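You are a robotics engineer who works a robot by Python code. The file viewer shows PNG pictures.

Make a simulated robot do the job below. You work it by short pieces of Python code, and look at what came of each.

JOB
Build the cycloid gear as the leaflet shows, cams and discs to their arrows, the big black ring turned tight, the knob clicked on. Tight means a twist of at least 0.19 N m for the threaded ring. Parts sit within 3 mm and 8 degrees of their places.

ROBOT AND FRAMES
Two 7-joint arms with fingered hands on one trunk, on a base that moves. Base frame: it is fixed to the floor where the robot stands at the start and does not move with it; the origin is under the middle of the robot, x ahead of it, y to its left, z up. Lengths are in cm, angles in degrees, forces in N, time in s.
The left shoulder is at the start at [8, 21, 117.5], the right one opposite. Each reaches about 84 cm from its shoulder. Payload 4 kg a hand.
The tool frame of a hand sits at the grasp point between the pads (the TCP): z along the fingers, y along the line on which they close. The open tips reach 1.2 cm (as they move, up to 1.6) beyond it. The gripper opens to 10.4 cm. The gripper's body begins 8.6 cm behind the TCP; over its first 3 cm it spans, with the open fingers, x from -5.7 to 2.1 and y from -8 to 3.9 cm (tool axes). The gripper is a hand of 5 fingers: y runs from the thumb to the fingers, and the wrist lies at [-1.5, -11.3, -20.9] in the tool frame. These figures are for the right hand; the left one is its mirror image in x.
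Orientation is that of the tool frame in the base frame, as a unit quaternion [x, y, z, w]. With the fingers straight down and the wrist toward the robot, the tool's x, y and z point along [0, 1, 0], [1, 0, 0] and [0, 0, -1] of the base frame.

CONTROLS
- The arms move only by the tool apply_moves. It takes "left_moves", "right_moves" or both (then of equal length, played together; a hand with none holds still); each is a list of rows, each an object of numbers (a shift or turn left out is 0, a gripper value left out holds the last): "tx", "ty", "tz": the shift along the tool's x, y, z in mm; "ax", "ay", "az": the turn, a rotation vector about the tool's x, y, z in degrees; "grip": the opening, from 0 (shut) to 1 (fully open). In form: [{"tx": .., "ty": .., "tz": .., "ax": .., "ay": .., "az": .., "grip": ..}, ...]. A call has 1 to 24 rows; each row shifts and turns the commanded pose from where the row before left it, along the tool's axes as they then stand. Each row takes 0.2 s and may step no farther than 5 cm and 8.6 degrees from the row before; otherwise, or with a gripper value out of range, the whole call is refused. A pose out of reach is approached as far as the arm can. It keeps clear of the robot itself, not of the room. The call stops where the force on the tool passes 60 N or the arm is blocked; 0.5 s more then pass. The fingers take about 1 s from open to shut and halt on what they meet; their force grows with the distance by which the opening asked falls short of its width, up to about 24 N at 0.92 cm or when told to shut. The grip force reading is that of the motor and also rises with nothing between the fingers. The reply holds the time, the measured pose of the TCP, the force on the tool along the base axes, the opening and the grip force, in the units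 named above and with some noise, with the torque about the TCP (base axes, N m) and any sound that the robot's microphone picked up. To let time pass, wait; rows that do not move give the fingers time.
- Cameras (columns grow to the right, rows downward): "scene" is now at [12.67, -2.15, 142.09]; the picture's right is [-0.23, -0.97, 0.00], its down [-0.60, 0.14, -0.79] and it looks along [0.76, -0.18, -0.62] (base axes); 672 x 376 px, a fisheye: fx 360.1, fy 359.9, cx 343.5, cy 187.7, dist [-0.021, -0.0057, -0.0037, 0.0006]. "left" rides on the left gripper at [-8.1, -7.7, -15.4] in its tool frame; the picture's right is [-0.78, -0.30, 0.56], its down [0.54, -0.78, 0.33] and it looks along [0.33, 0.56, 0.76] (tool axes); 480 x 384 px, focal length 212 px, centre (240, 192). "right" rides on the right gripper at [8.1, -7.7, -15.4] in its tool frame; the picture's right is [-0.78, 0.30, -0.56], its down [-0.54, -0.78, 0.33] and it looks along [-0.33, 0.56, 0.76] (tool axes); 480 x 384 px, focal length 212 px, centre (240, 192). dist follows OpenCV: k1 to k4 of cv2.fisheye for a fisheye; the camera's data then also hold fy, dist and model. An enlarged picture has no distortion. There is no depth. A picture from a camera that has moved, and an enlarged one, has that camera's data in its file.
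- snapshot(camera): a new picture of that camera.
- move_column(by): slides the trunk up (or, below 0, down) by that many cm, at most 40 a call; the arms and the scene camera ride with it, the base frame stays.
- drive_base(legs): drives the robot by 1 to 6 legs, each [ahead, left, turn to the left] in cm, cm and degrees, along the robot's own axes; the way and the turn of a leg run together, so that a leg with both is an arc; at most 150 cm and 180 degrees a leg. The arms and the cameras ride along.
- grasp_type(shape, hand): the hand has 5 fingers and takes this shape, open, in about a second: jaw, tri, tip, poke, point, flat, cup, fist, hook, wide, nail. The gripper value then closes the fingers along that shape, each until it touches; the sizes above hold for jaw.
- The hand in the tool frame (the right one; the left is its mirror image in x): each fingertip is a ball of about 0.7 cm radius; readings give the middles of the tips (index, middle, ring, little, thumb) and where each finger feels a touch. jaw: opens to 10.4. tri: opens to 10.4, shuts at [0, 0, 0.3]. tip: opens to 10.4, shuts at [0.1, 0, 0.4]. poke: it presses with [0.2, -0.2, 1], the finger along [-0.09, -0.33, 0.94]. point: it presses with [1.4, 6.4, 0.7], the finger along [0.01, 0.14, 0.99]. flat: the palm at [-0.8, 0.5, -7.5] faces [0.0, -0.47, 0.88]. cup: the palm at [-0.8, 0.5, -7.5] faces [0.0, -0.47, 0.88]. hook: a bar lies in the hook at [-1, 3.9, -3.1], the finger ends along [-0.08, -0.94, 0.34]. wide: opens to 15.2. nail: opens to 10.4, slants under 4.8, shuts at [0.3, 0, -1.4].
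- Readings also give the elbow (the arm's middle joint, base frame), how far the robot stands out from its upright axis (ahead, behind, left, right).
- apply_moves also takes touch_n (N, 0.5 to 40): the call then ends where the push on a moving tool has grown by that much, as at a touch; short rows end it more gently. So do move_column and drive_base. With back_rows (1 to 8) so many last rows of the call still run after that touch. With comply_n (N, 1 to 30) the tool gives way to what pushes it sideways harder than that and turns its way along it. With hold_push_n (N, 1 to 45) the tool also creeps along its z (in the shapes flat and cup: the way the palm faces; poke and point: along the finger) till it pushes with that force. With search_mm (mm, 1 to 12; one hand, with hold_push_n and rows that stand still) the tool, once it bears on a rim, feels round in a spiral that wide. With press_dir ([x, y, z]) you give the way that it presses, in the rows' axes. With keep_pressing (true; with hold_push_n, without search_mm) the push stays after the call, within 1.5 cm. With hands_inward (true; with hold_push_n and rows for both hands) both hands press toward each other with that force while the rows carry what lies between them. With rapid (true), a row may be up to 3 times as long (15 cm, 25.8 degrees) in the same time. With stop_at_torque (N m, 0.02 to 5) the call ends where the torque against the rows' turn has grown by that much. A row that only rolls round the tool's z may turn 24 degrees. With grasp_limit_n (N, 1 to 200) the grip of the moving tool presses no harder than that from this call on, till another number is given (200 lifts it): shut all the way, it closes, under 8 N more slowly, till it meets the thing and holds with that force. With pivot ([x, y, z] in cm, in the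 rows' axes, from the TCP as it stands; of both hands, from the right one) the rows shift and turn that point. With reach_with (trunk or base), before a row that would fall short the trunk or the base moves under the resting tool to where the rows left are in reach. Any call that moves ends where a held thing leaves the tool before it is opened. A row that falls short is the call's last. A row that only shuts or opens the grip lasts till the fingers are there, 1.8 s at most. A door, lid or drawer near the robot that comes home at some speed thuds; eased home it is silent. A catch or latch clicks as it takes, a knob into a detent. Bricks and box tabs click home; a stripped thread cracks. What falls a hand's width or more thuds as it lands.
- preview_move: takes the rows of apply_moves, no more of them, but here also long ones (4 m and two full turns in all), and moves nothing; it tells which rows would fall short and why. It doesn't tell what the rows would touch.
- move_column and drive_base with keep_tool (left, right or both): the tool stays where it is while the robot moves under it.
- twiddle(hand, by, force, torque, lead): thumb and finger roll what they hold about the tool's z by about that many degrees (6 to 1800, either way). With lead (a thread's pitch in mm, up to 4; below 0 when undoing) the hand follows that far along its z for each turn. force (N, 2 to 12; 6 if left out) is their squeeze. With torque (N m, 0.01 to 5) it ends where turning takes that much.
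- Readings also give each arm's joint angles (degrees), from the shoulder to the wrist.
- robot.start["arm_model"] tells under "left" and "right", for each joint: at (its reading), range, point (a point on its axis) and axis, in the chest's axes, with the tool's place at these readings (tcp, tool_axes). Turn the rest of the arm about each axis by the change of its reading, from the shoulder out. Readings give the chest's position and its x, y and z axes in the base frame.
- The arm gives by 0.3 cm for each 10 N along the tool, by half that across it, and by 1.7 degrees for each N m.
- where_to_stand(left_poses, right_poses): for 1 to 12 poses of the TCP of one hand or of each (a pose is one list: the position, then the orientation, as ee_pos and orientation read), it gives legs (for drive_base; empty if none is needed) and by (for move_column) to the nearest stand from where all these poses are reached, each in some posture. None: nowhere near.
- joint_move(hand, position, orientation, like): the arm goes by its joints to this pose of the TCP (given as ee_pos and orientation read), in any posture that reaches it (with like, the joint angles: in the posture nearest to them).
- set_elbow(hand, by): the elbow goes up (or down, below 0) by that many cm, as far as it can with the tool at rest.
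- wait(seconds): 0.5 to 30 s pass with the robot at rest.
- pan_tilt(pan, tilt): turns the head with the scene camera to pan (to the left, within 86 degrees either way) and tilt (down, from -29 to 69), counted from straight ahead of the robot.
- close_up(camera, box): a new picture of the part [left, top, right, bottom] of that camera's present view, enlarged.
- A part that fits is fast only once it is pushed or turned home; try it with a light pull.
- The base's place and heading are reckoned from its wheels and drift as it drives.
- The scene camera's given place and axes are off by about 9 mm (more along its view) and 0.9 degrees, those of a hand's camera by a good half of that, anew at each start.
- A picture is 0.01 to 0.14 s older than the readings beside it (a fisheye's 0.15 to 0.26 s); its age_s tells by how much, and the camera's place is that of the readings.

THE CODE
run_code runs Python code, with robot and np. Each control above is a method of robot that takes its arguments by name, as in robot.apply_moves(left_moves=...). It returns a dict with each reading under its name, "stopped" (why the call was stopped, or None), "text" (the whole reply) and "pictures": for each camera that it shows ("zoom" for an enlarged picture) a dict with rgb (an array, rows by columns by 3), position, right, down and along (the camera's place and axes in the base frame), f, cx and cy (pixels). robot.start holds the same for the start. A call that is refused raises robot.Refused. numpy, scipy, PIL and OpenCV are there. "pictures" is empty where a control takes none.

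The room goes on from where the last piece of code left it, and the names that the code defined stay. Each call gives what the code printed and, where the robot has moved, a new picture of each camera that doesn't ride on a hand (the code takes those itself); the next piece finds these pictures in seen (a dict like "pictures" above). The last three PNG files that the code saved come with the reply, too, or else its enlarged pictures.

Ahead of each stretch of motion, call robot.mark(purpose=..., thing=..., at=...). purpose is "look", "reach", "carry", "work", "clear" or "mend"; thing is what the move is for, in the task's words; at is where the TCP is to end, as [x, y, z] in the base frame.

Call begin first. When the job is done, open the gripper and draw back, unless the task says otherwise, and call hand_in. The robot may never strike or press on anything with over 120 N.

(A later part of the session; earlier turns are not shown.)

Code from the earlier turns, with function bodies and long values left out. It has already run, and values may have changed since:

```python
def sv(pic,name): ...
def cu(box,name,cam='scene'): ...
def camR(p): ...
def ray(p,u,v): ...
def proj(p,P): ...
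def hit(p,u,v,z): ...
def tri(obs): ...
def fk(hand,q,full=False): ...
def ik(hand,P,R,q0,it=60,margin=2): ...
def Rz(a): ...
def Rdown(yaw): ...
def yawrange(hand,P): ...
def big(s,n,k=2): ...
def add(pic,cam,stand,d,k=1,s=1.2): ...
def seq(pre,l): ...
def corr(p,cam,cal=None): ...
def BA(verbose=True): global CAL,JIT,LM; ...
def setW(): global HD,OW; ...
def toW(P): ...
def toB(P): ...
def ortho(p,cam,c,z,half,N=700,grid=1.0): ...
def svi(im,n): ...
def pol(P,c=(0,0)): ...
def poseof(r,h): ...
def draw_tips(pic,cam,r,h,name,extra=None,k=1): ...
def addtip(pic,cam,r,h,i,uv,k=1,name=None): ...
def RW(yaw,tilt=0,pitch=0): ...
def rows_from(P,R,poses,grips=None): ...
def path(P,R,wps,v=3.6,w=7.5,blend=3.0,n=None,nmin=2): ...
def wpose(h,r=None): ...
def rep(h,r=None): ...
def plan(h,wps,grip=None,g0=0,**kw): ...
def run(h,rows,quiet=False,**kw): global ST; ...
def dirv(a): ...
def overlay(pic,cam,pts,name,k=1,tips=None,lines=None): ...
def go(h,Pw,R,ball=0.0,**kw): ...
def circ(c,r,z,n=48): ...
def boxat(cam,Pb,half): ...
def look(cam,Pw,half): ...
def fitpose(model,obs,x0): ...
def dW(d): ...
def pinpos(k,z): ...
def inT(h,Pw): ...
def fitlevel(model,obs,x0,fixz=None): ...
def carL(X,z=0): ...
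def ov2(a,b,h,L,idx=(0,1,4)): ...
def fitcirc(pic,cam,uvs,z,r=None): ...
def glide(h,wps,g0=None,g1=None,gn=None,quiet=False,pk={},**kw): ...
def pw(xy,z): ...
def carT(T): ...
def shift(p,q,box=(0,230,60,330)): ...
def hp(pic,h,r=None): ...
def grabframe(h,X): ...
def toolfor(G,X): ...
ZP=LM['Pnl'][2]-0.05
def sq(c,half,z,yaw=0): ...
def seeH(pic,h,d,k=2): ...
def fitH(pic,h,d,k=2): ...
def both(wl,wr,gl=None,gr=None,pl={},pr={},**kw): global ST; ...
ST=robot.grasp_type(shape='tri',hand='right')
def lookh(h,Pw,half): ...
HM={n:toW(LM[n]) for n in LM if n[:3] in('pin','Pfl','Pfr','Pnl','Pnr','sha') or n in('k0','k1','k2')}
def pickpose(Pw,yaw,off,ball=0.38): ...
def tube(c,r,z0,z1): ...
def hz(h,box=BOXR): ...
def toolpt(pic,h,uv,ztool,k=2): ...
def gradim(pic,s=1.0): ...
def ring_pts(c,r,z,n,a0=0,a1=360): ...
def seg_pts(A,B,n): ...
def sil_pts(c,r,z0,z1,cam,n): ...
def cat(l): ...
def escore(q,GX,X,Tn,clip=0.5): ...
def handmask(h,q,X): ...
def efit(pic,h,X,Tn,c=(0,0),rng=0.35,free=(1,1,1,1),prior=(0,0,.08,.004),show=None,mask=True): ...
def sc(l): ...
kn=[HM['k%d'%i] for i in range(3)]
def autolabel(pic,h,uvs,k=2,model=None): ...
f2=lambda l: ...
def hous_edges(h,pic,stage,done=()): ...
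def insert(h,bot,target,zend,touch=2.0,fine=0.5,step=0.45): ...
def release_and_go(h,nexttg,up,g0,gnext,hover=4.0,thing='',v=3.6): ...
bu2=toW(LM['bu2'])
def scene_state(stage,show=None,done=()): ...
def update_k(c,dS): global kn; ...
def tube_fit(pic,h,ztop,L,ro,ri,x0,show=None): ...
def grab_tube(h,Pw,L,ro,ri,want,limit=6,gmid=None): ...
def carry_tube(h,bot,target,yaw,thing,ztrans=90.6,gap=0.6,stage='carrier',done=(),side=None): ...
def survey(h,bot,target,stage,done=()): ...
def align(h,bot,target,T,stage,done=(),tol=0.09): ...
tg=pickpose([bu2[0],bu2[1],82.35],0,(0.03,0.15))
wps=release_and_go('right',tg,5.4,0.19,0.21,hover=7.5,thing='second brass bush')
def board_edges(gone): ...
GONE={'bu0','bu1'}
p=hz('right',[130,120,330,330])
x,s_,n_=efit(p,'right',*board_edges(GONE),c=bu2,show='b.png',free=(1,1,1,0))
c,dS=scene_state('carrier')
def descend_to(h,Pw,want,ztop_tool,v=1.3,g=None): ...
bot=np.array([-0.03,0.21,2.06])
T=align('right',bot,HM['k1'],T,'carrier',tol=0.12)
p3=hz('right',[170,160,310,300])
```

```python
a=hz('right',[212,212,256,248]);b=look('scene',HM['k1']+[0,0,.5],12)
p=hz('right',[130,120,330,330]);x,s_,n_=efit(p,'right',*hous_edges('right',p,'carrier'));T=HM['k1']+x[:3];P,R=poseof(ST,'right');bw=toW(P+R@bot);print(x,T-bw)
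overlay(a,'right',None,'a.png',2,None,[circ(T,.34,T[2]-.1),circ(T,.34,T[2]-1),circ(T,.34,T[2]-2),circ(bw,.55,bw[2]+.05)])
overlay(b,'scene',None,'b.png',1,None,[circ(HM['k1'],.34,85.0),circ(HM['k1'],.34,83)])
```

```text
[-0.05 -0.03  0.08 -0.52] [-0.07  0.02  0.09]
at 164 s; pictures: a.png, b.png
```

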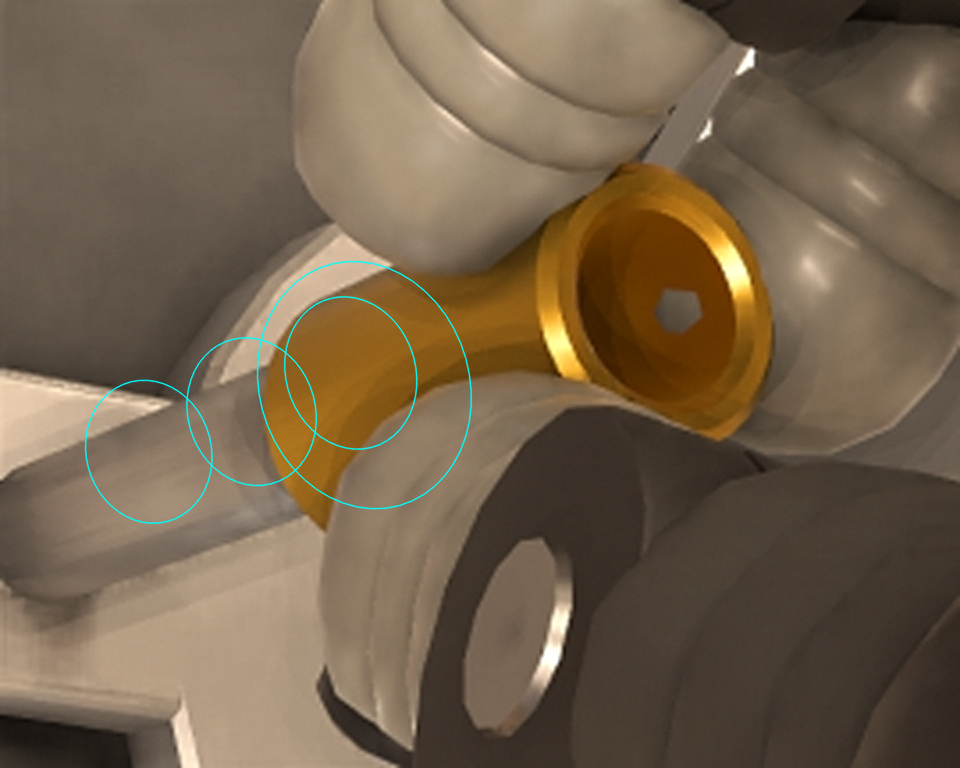

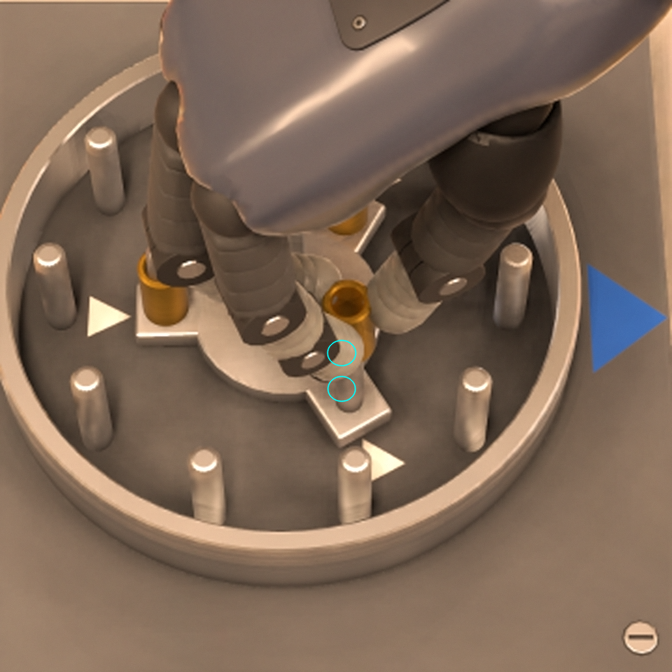

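```python
P,R=poseof(ST,'right');bw=toW(P+R@bot)
insert('right',bot,np.r_[bw[:2]+[0,0.04],85.0],83.1,touch=3)
p3=hz('right',[170,160,310,300]);big(p3,'a.png')
c,dS=scene_state('carrier');print(dS);overlay(c,'scene',toB(np.array([3.1*dirv(an)+[0,0,85.1] for an in(90,-150,-30)])+dS[:3]),'c.png')
```

```text
right [-2.66 -1.75 85.28] 102.63 0.46 0.22 F [ 0.2  0.6 -0.1] M [0.0, -0.02, 0.03] w 0.41 gf 5.9 stop None t 166.0
   | right_touch: [[0.42, 0.37, 0.44], [-0.5, 0.61, 0.42], -, -, [-0.03, -0.53, 0.34]]
   | right joints allow a turn about the tool's z of: [120.0, -150.0]
shift [-0.    0.04  0.  ] now [-2.7  -1.54 83.22]
[ 0.   -0.01 -0.    0.22]
at 166 s; pictures: scene, a.png, c.png
```

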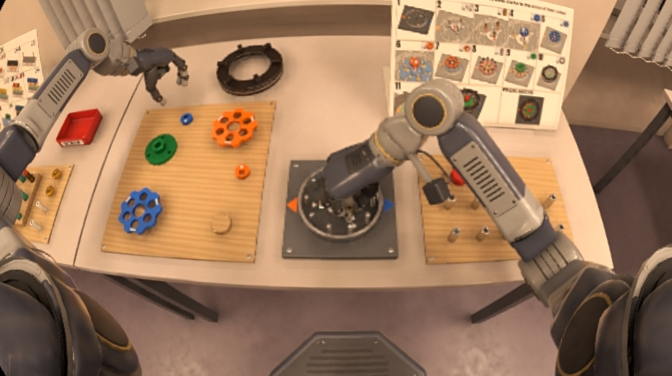

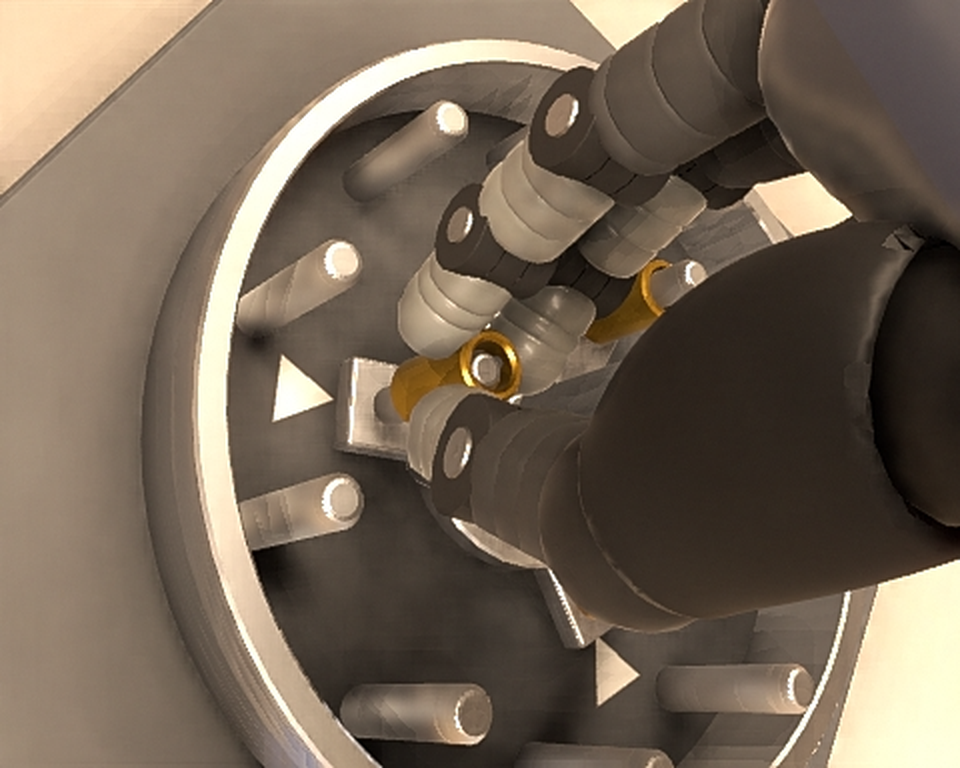

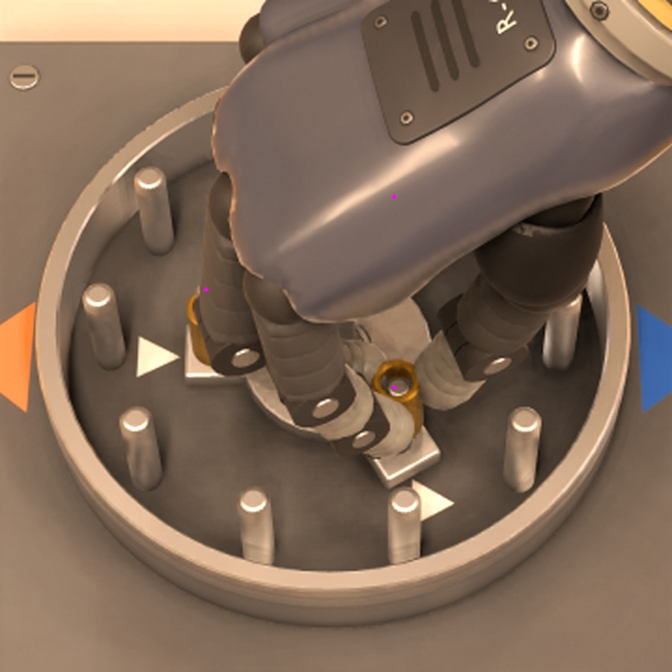

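```python
P,R=poseof(ST,'right')
robot.mark(purpose='work',thing='three-armed carrier',at=list(P+dW([-.1,.19,0])))
run('right',rows_from(P,R,[(P+dW([-.05,.1,-.05]),R),(P+dW([-.1,.19,-.1]),R)]))
c,dS=scene_state('carrier');print(dS);overlay(c,'scene',toB(np.array([3.1*dirv(an)+[0,0,85.1] for an in(90,-150,-30)])+dS[:3]),'c.png',1,None,carL(np.array([dS[0],dS[1],ZP+.6,90]))[1:4])
```

```text
right [-2.71 -1.61 85.2 ] 102.63 0.46 0.22 F [ 0.  -0.6 -0.6] M [0.02, 0.04, -0.01] w 0.41 gf 6.0 stop None t 166.7
   | right_touch: [[0.41, 0.42, 0.43], [-0.49, 0.52, 0.36], -, -, [-0.1, -0.47, 0.24]]
   | right joints allow a turn about the tool's z of: [120.0, -150.0]
[-0.   -0.   -0.    0.21]
at 167 s; pictures: scene, c.png
```

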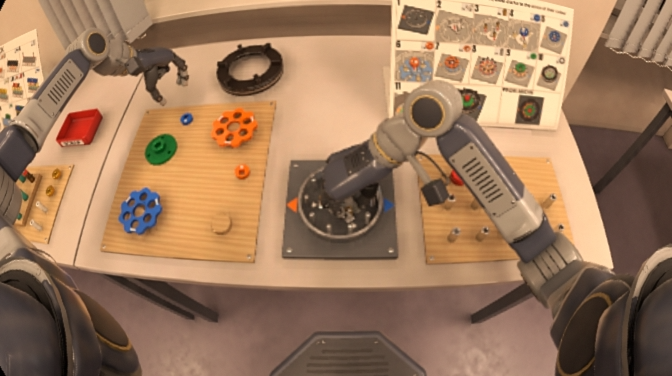

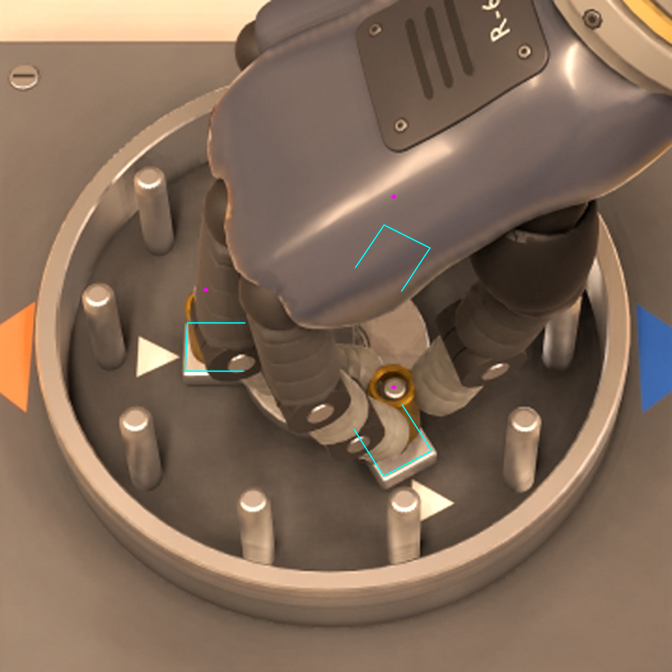

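```python
ECC=0.35
def cam_edges(X,L=1.0,cam=None,outer=True):
    """X=[u,v,ztop,dot direction]; (u,v) is the square hole's centre"""
    Rr=Rz(X[3]);o=np.array(X[:3],float);c=o+Rr@[ECC,0,0];hs=.585;cs=[o+Rr@[i*hs,j*hs,0] for i,j in((1,1),(1,-1),(-1,-1),(-1,1))]
    l=[seg_pts(cs[i],cs[(i+1)%4],12) for i in range(4)]+[ring_pts(o+Rr@[ECC+.87,0,0],.31,X[2],20)]
    if outer:l+=[ring_pts(c,1.5,X[2],60)]
    return cat(l)
def fitpart(pic,h,edges,X0,rng=.35,free=(1,1,0,1),show=None,yaws=(0,),mask=True):
    best=None
    for dy in yaws:
        X=np.array(X0,float)+[0,0,0,dy];x,s_,n_=efit(pic,h,*edges(X),c=X[:2],rng=rng,free=free,prior=(0,0,.05,0),show=None,mask=mask)
        if best is None or s_>best[1]: best=(X+x,s_,n_)
    if show: efit(pic,h,*edges(best[0]),c=best[0][:2],rng=0,free=(0,0,0,0),show=show,mask=mask)
    return best
ZC=81.66
X0=[*(toW(LM['bdot'])[:2]+1.22*dirv(10.7)[:2]),ZC,190.7]
a=lookh('left',np.array(X0[:3]),22);b=look('scene',np.array(X0[:3]),14)
print(fitpart(a,'left',cam_edges,X0,show='a.png',mask=False),fitpart(b,'scene',cam_edges,X0,show='b.png'))
```

```text
(array([ 22.49,  36.23,  81.66, 191.6 ]), np.float64(0.394), 128) (array([ 22.58,  36.23,  81.66, 191.39]), np.float64(0.449), 128)
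at 167 s; pictures: a.png, b.png
```

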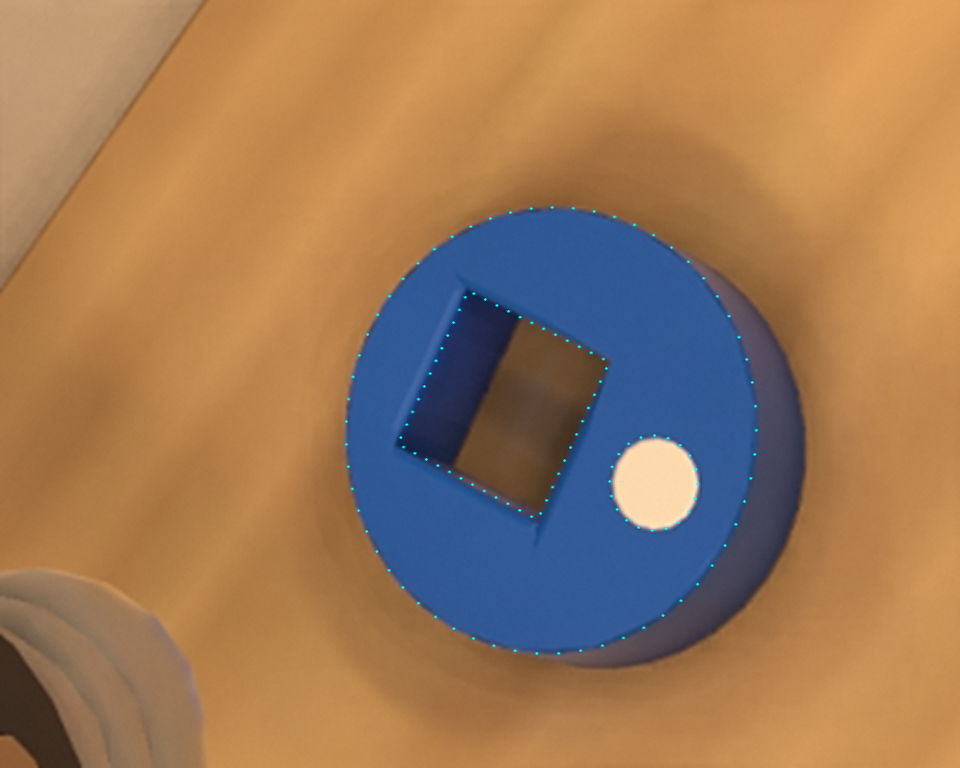

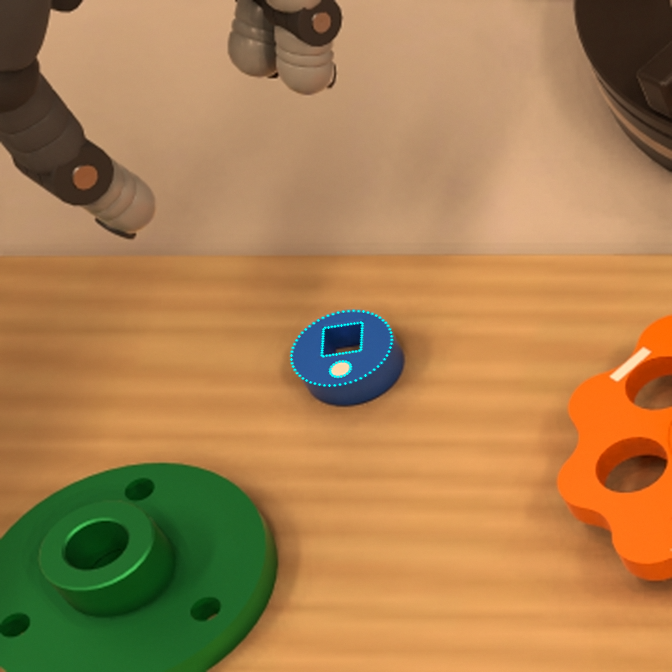

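```python
Xb=np.array([22.52,36.23,ZC,191.5]);cb=Xb[:3]+ECC*dirv(Xb[3])
psi=52-(270-Xb[3]);Rg=RW(psi)
tgl=(toB([cb[0],cb[1],82.15])-Rg@np.array([0,0.1,0]),Rg)
robot.mark(purpose='clear',thing='third brass bush',at=list(poseof(ST,'right')[0]+[0,0,5.4]))
run('right',[dict(grip=0.19)],quiet=True)
robot.mark(purpose='reach',thing='blue cam',at=list(tgl[0]))
P,R=poseof(ST,'right');sf4=toW(LM['sf4'])
both([tgl],[(P+[0,0,6],R),(toB([sf4[0],sf4[1],89.5]),RW(45))],gl=(0.45,0.42),gr=(0.19,0.27,(5,-1)),pr=dict(blend=2))
print(ST['left_fingertips'])
BOXL=[205,195,275,265]
a=hz('left',BOXL);Xb2,s_,n_=fitpart(a,'left',cam_edges,Xb,show='a.png',mask=False);print(Xb2,s_,inT('left',Xb2[:3]+ECC*dirv(Xb2[3])))
c,dS=scene_state('carrier');print(dS);update_k(c,dS);overlay(c,'scene',toB(np.array(kn)+dS[:3]),'c.png')
```

```text
left [22.07 36.18 82.13] -26.7 0.21 0.09 F [0.4 0.7 1.3] M [-0.02, -0.03, 0.01] w 4.43 gf 0.0 stop None t 172.5
   | left joints allow a turn about the tool's z of: [30.0, -20.0]
   | right joints allow a turn about the tool's z of: [120.0, -140.0]
right [ -0.07 -41.76  89.36] 45.55 -0.1 0.06 F [0.4 0.4 0.1] M [0.02, -0.03, -0.01] w 2.7 gf 0.1 stop None t 172.5
   | left joints allow a turn about the tool's z of: [30.0, -20.0]
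   | right joints allow a turn about the tool's z of: [120.0, -140.0]
[[-0.88, 2.95, 0.44], [0.91, 2.93, 0.37], [2.58, -0.73, -5.63], [3.59, -0.91, -6.2], [0.02, -2.94, 0.28]]
[ 22.49  36.3   81.66 191.4 ] 0.386 [0.08 0.04 0.47]
[ 0.01 -0.    0.    0.1 ]
k 0 [-0.05  3.11 85.1 ] (3.11, 91.0) 0.422
k 1 [-2.82 -1.51 85.1 ] (3.2, -151.8) 0.386
k 2 [ 2.58 -1.58 85.1 ] (3.02, -31.4) 0.391
at 172 s; pictures: scene, a.png, c.png
```

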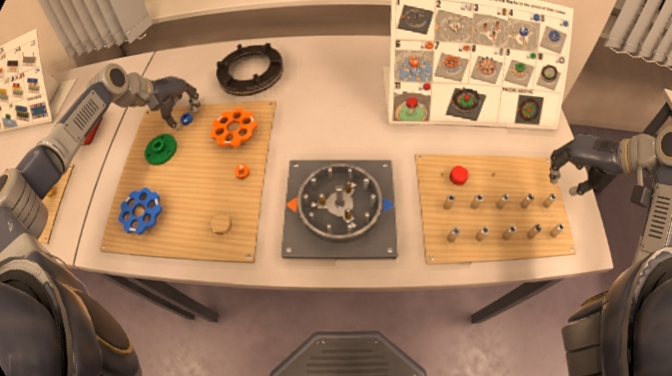

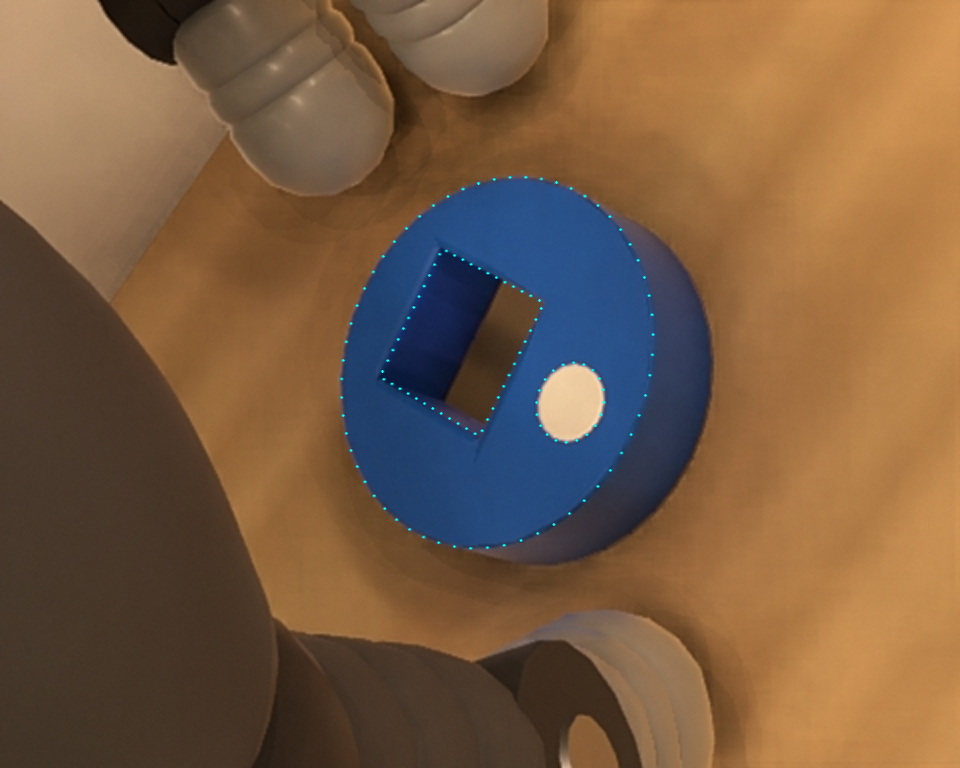

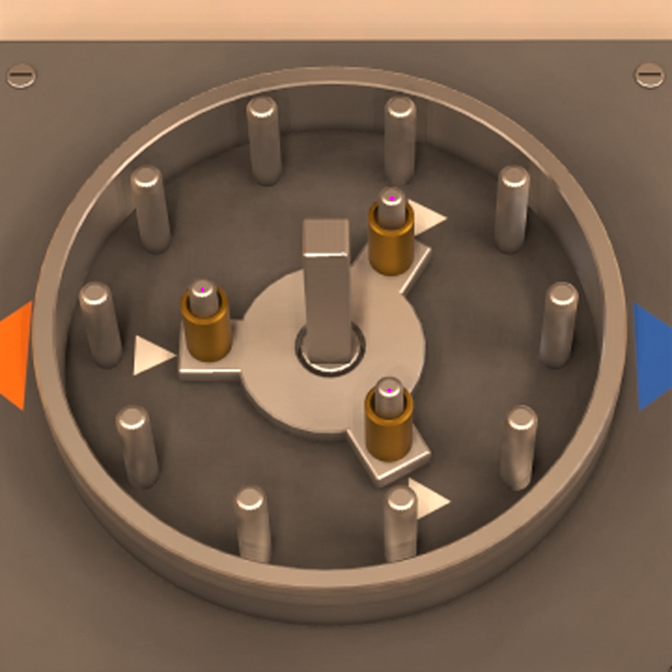

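```python
run('left',[dict(tz=1.5,grip=0.39),dict()],hold_push_n=2.5);print(ST['left_fingertips'])
run('left',[dict(grip=0.15)],hold_push_n=2.5,grasp_limit_n=6.5);print(ST['left_fingertips'])
a0=hz('left',BOXL);big(a0,'c.png');Pk,Rk=poseof(ST,'left')
```

```text
left [22.11 36.25 81.88] -26.7 0.21 0.09 F [ 0.5 -0.7  1. ] M [-0.03, -0.03, 0.0] w 3.85 gf 0.0 stop None t 173.2
   | left_touch: [[-1.33, 2.74, 1.21], [1.31, 2.58, 1.24], -, -, -]
   | left joints allow a turn about the tool's z of: [30.0, -10.0]
[[-0.95, 2.65, 0.41], [0.88, 2.66, 0.4], [2.58, -0.73, -5.63], [3.59, -0.91, -6.2], [-0.01, -2.83, 0.28]]
left [22.06 36.28 81.88] -26.7 0.26 -0.01 F [-1.2 -0.2  2.4] M [0.01, 0.05, -0.01] w 2.21 gf 6.9 stop None t 174.3
   | left_touch: [[-0.66, 1.37, 0.49], [0.51, 1.34, 0.36], -, -, [-0.1, -1.67, 0.57]]
   | left joints allow a turn about the tool's z of: [30.0, -10.0]
[[-0.86, 1.74, 0.44], [0.95, 1.81, 0.41], [2.48, -0.69, -5.91], [3.56, -0.79, -6.57], [0.0, -2.12, 0.28]]
at 174 s; pictures: scene, c.png
```

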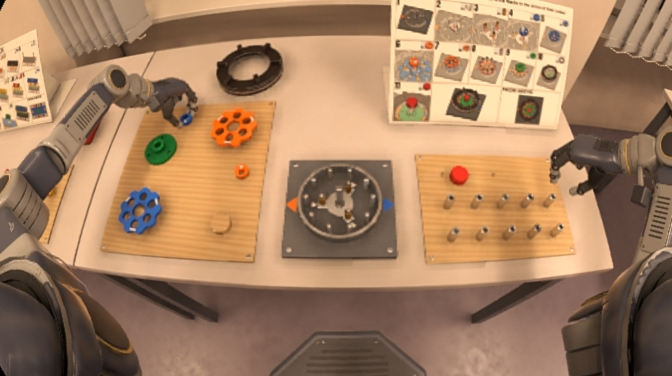

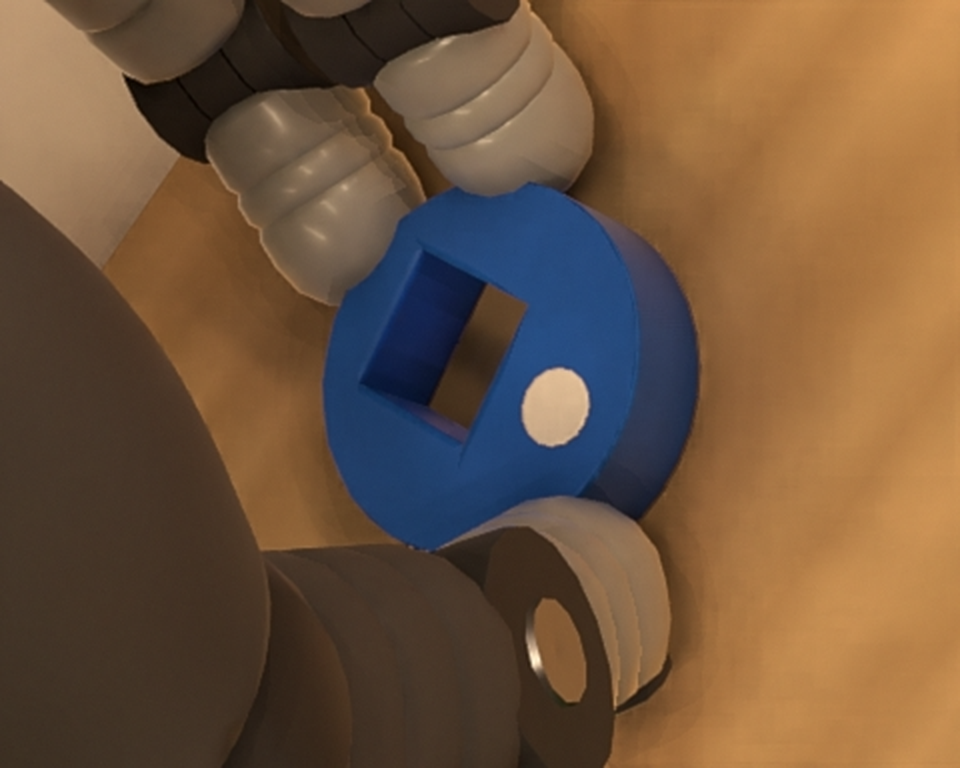

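```python
h='left'
rep('left');print(ST['left_fingertips'])
a=hz(h,BOXL)
X,s_,n_=fitpart(a,h,cam_edges,Xb2,mask=False,show='a.png');print(X,s_,n_)
Gb=grabframe(h,X);print(Gb[0])
s=robot.snapshot(camera='scene')['pictures']['scene'];big(s,'b.png')
p=robot.snapshot(camera='left')['pictures']['left'];big(p,'c.png')
```

```text
left [22.06 36.28 81.88] -26.7 0.26 -0.01 F [-1.2 -0.2  2.4] M [0.01, 0.05, -0.01] w 2.21 gf 6.9 stop None t 174.3
   | left_touch: [[-0.66, 1.37, 0.49], [0.51, 1.34, 0.36], -, -, [-0.1, -1.67, 0.57]]
   | left joints allow a turn about the tool's z of: [30.0, -10.0]
[[-0.86, 1.74, 0.44], [0.95, 1.81, 0.41], [2.48, -0.69, -5.91], [3.56, -0.79, -6.57], [0.0, -2.12, 0.28]]
[ 22.4   36.45  81.66 191.69] 0.329 128
[0.31 0.23 0.22]
at 174 s; pictures: a.png, b.png, c.png
```

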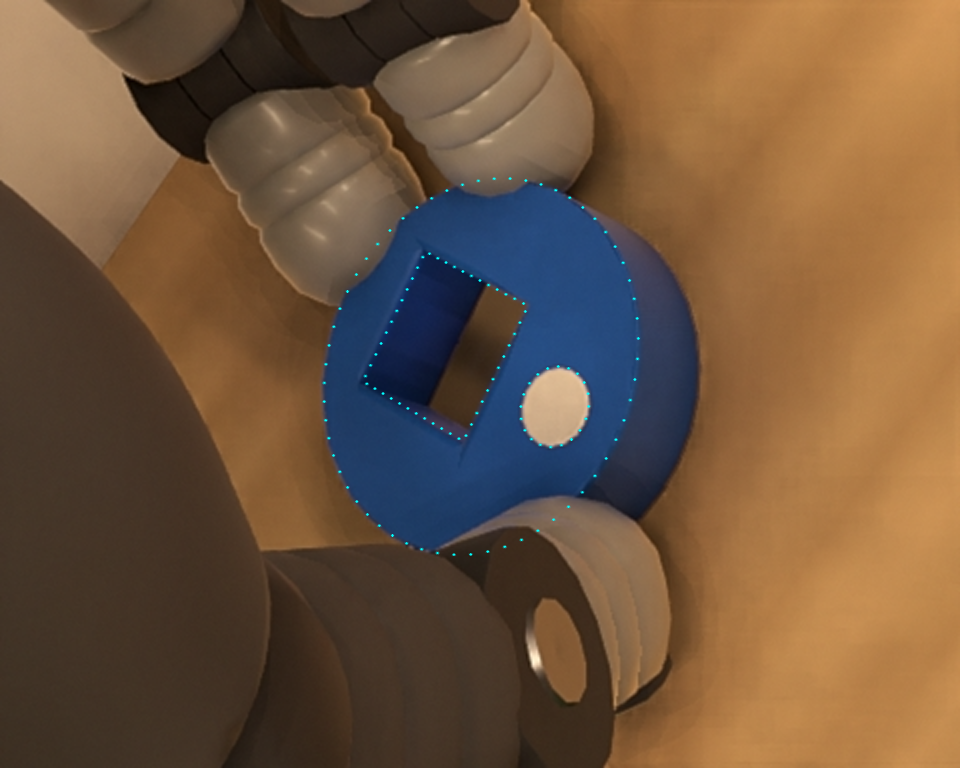

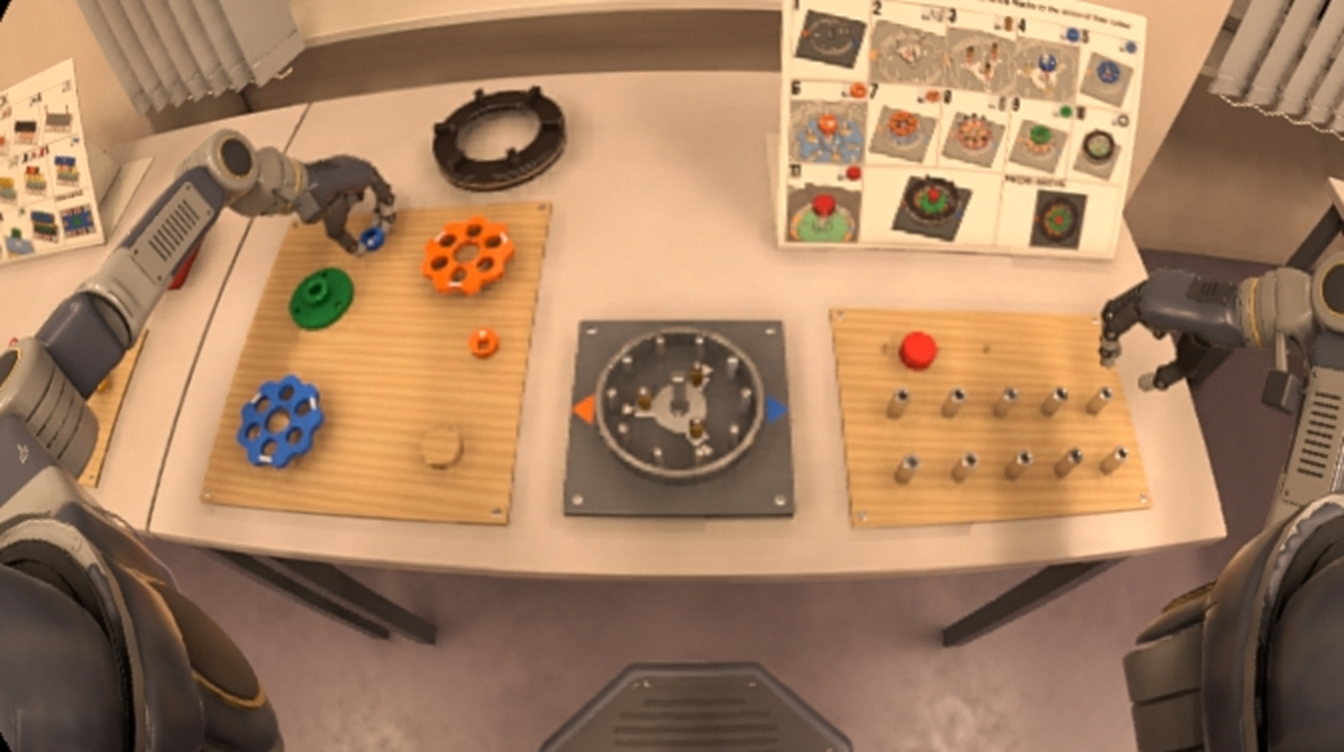

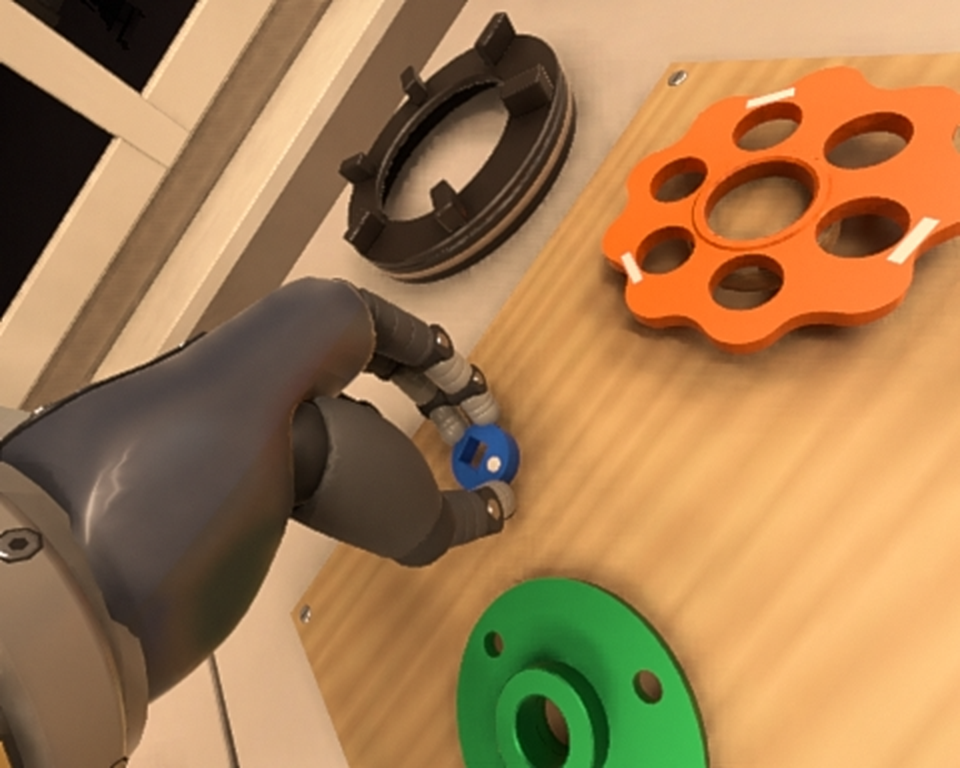

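```python
h='left'
GONE.add('bu2')
Xseat=np.array([0,0,83.05,270.])
Pt,Rt=toolfor(Gb,Xseat)
robot.mark(purpose='carry',thing='blue cam',at=list(Pt+[0,0,0.3]))
P,R=poseof(ST,h)
glide(h,[(P+[0,0,1.8],R)],pk=dict(v=1.0))
def inhand(h,G):
    P,R=poseof(ST,h);Rp=Rz(HD).T@R@G[1];return np.r_[toW(P+R@G[0]),np.degrees(np.arctan2(Rp[1,0],Rp[0,0]))]
a=hz(h,BOXL);X0=inhand(h,Gb)
X,s_,n_=fitpart(a,h,cam_edges,X0,mask=False,show='a.png');print(X0,X,s_,n_)
print(ST['left_fingertips'])
b=look('scene',X[:3],20);sv(b,'b.png')
```

```text
left [22.15 36.1  83.62] -26.7 0.21 0.09 F [-1.1  0.8 -0.9] M [-0.01, 0.01, -0.01] w 2.19 gf 6.2 stop None t 175.6
   | left_touch: [[-0.74, 1.28, 0.43], [0.6, 1.29, 0.44], -, -, [0.0, -1.5, 0.28]]
   | left joints allow a turn about the tool's z of: [40.0, -20.0]
[  22.49   36.28   83.4  -168.31] [  22.46   36.27   83.4  -168.45] 0.327 128
[[-0.86, 1.74, 0.44], [0.82, 1.79, 0.43], [2.5, -0.37, -6.58], [3.75, -0.51, -6.97], [0.0, -2.12, 0.28]]
at 176 s; pictures: scene, a.png, b.png
```

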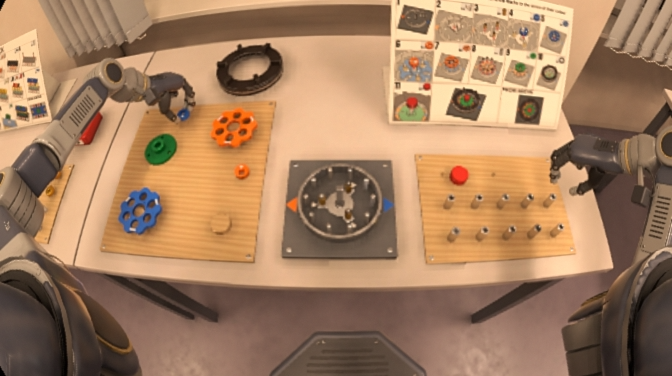

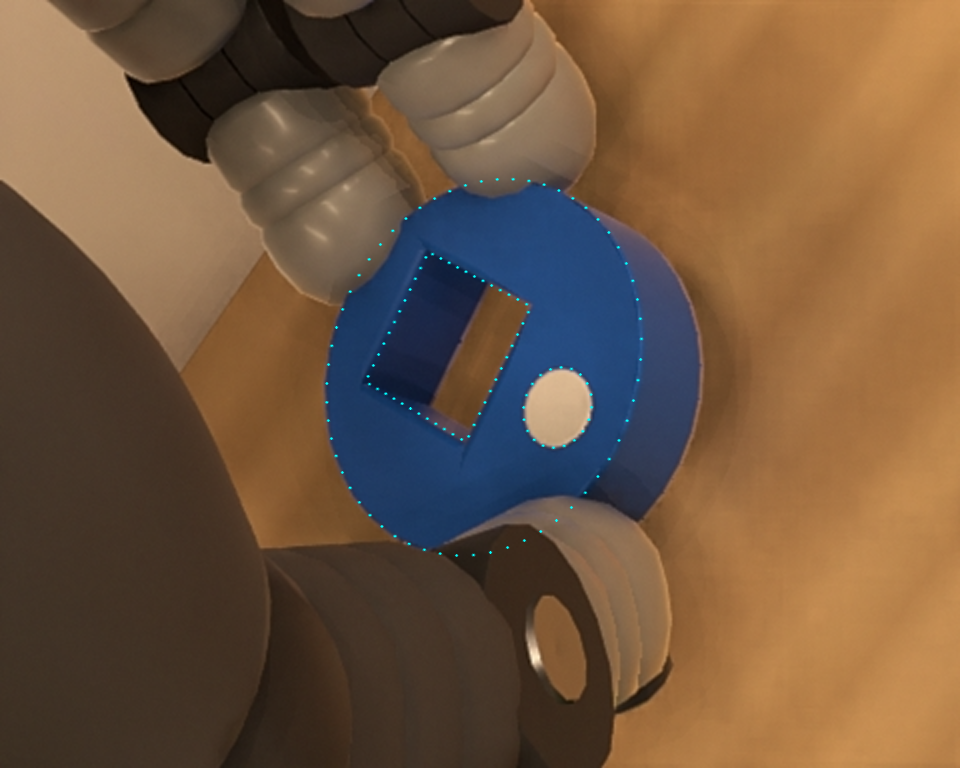

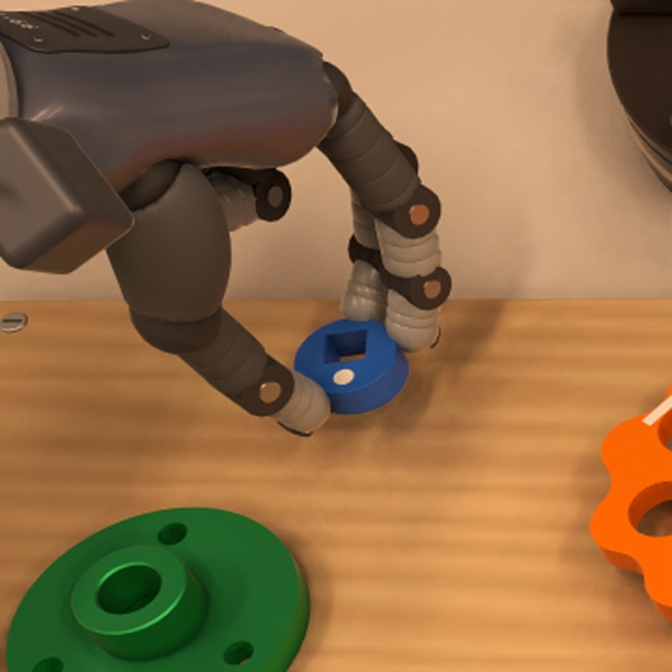

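```python
Gb=grabframe(h,X)
tg=toolfor(Gb,[0,0,87.66+1.0+0.7,270.]);P,R=poseof(ST,h)
wps=[(np.r_[P[:2],87.5]+0.15*np.r_[tg[0][:2]-P[:2],0],Rz(8)@R),(np.r_[tg[0][:2],90.6]+0.12*np.r_[P[:2]-tg[0][:2],0],tg[1]),tg]
rows=plan(h,wps,v=3.0,w=6.5,blend=3.0);print(len(rows),robot.preview_move(left_moves=rows[:24])['text'])
if len(rows)<=24 and robot.preview_move(left_moves=rows)['text'].startswith('every'):
    run(h,rows)
    a=hz(h,BOXL);X0=inhand(h,Gb)
    X,s_,n_=fitpart(a,h,cam_edges,X0,mask=False,show='a.png');print(X0,X,s_,n_)
    p=hz(h,[150,120,350,330]);x,s_,n_=efit(p,h,*hous_edges(h,p,'carrier'),show='b.png');print('dH',x,s_,n_)
    c=look('scene',[0,0,87],22);sv(c,'c.png')
```

```text
18 every row is in reach
left fingertips at the last pose, as now bent (base frame): [[84.7, -4.8, 89.3], [83.8, -3.4, 89.3], [81.0, -3.3, 96.3], [80.1, -2.5, 96.7], [81.1, -6.3, 89.4]]
left [ 0.24 -0.55 89.84] 51.81 0.51 -0.26 F [ 0.1 -0.6 -0.2] M [-0.02, -0.01, 0.01] w 2.19 gf 7.2 stop None t 179.8
   | left_touch: [[-0.82, 1.37, 0.39], [0.62, 1.29, 0.32], -, -, [-0.31, -1.51, 0.28]]
   | left joints allow a turn about the tool's z of: [90.0, -30.0]
[  0.14  -0.21  89.62 -89.94] [  0.18  -0.25  89.62 -88.02] 0.275 128
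dH [-0.07  0.06 -0.01 -0.39] 0.427 373
at 180 s; pictures: scene, a.png, b.png, c.png
```

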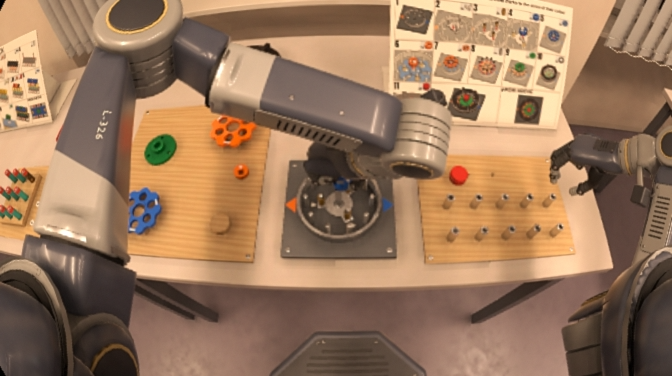

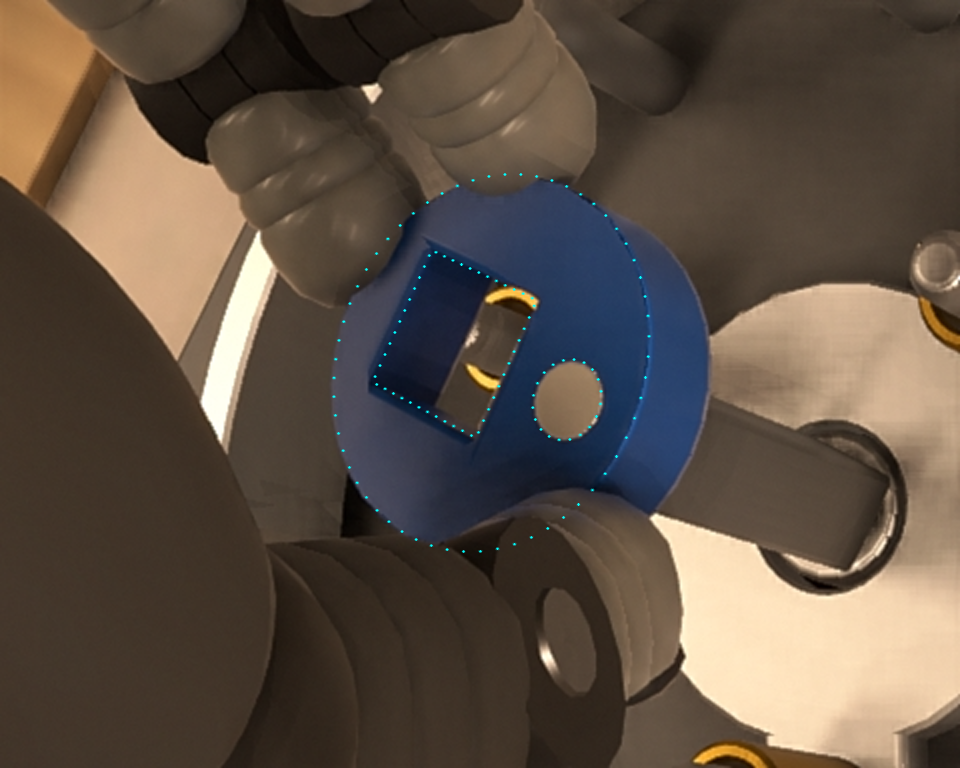

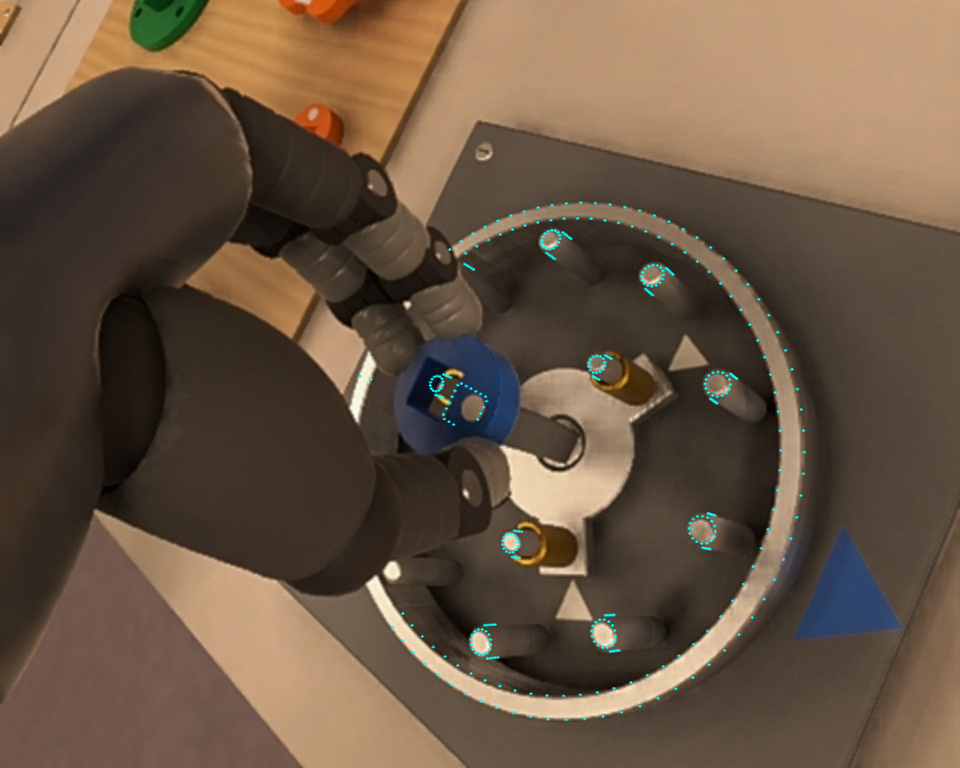

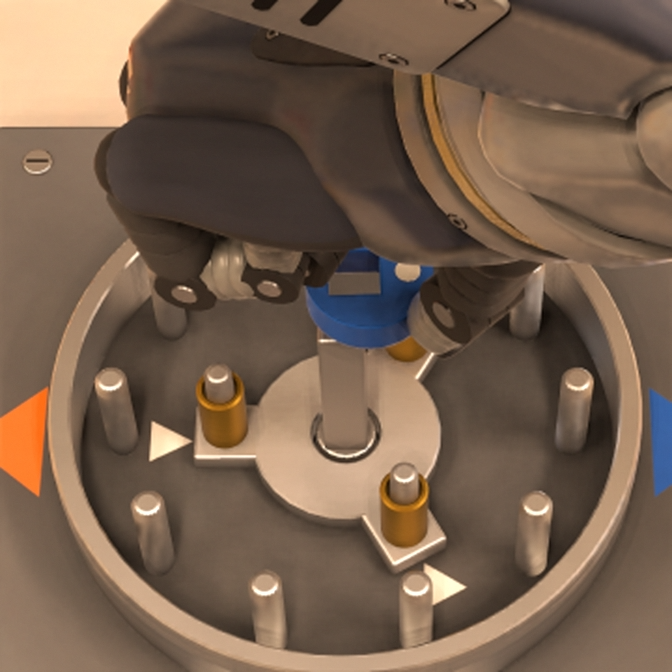

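```python
Gb=grabframe(h,X)
tg=toolfor(Gb,[x[0],x[1],87.66+1.0+0.35,270+x[3]])
glide(h,[tg],pk=dict(v=0.5))
def camcheck(h,G,stage,box=[150,120,350,330]):
    a=hz(h,BOXL);X0=inhand(h,G)
    X,s_,n_=fitpart(a,h,cam_edges,X0,mask=False,show='a.png',rng=.2);print('cam',X0,X,s_,n_)
    p=hz(h,box);x,s_,n_=efit(p,h,*hous_edges(h,p,stage),show='b.png');print('dH',x,s_,n_)
    return X,x
X,x=camcheck(h,Gb,'carrier')
c=look('scene',[0,0,87],10);overlay(c,'scene',None,'c.png',1,None,[sq(X-np.r_[x[:2],0,0],.6,X[2],X[3]),sq([0,0],.52,87.66),sq([0,0],.52,82.05)])
```

```text
left [-0.04 -0.16 89.06] 49.76 0.57 0.09 F [0.1 0.5 0. ] M [0.01, -0.01, -0.02] w 2.11 gf 6.9 stop None t 181.3
   | left_touch: [[-0.7, 1.32, 0.34], [0.65, 1.29, 0.37], -, -, [-0.07, -1.47, 0.32]]
   | left joints allow a turn about the tool's z of: [90.0, -30.0]
cam [ -0.09   0.14  88.84 -90.07] [ -0.08   0.17  88.84 -91.85] 0.261 128
dH [-0.03  0.04 -0.09 -0.24] 0.421 375
at 181 s; pictures: scene, a.png, b.png, c.png
```

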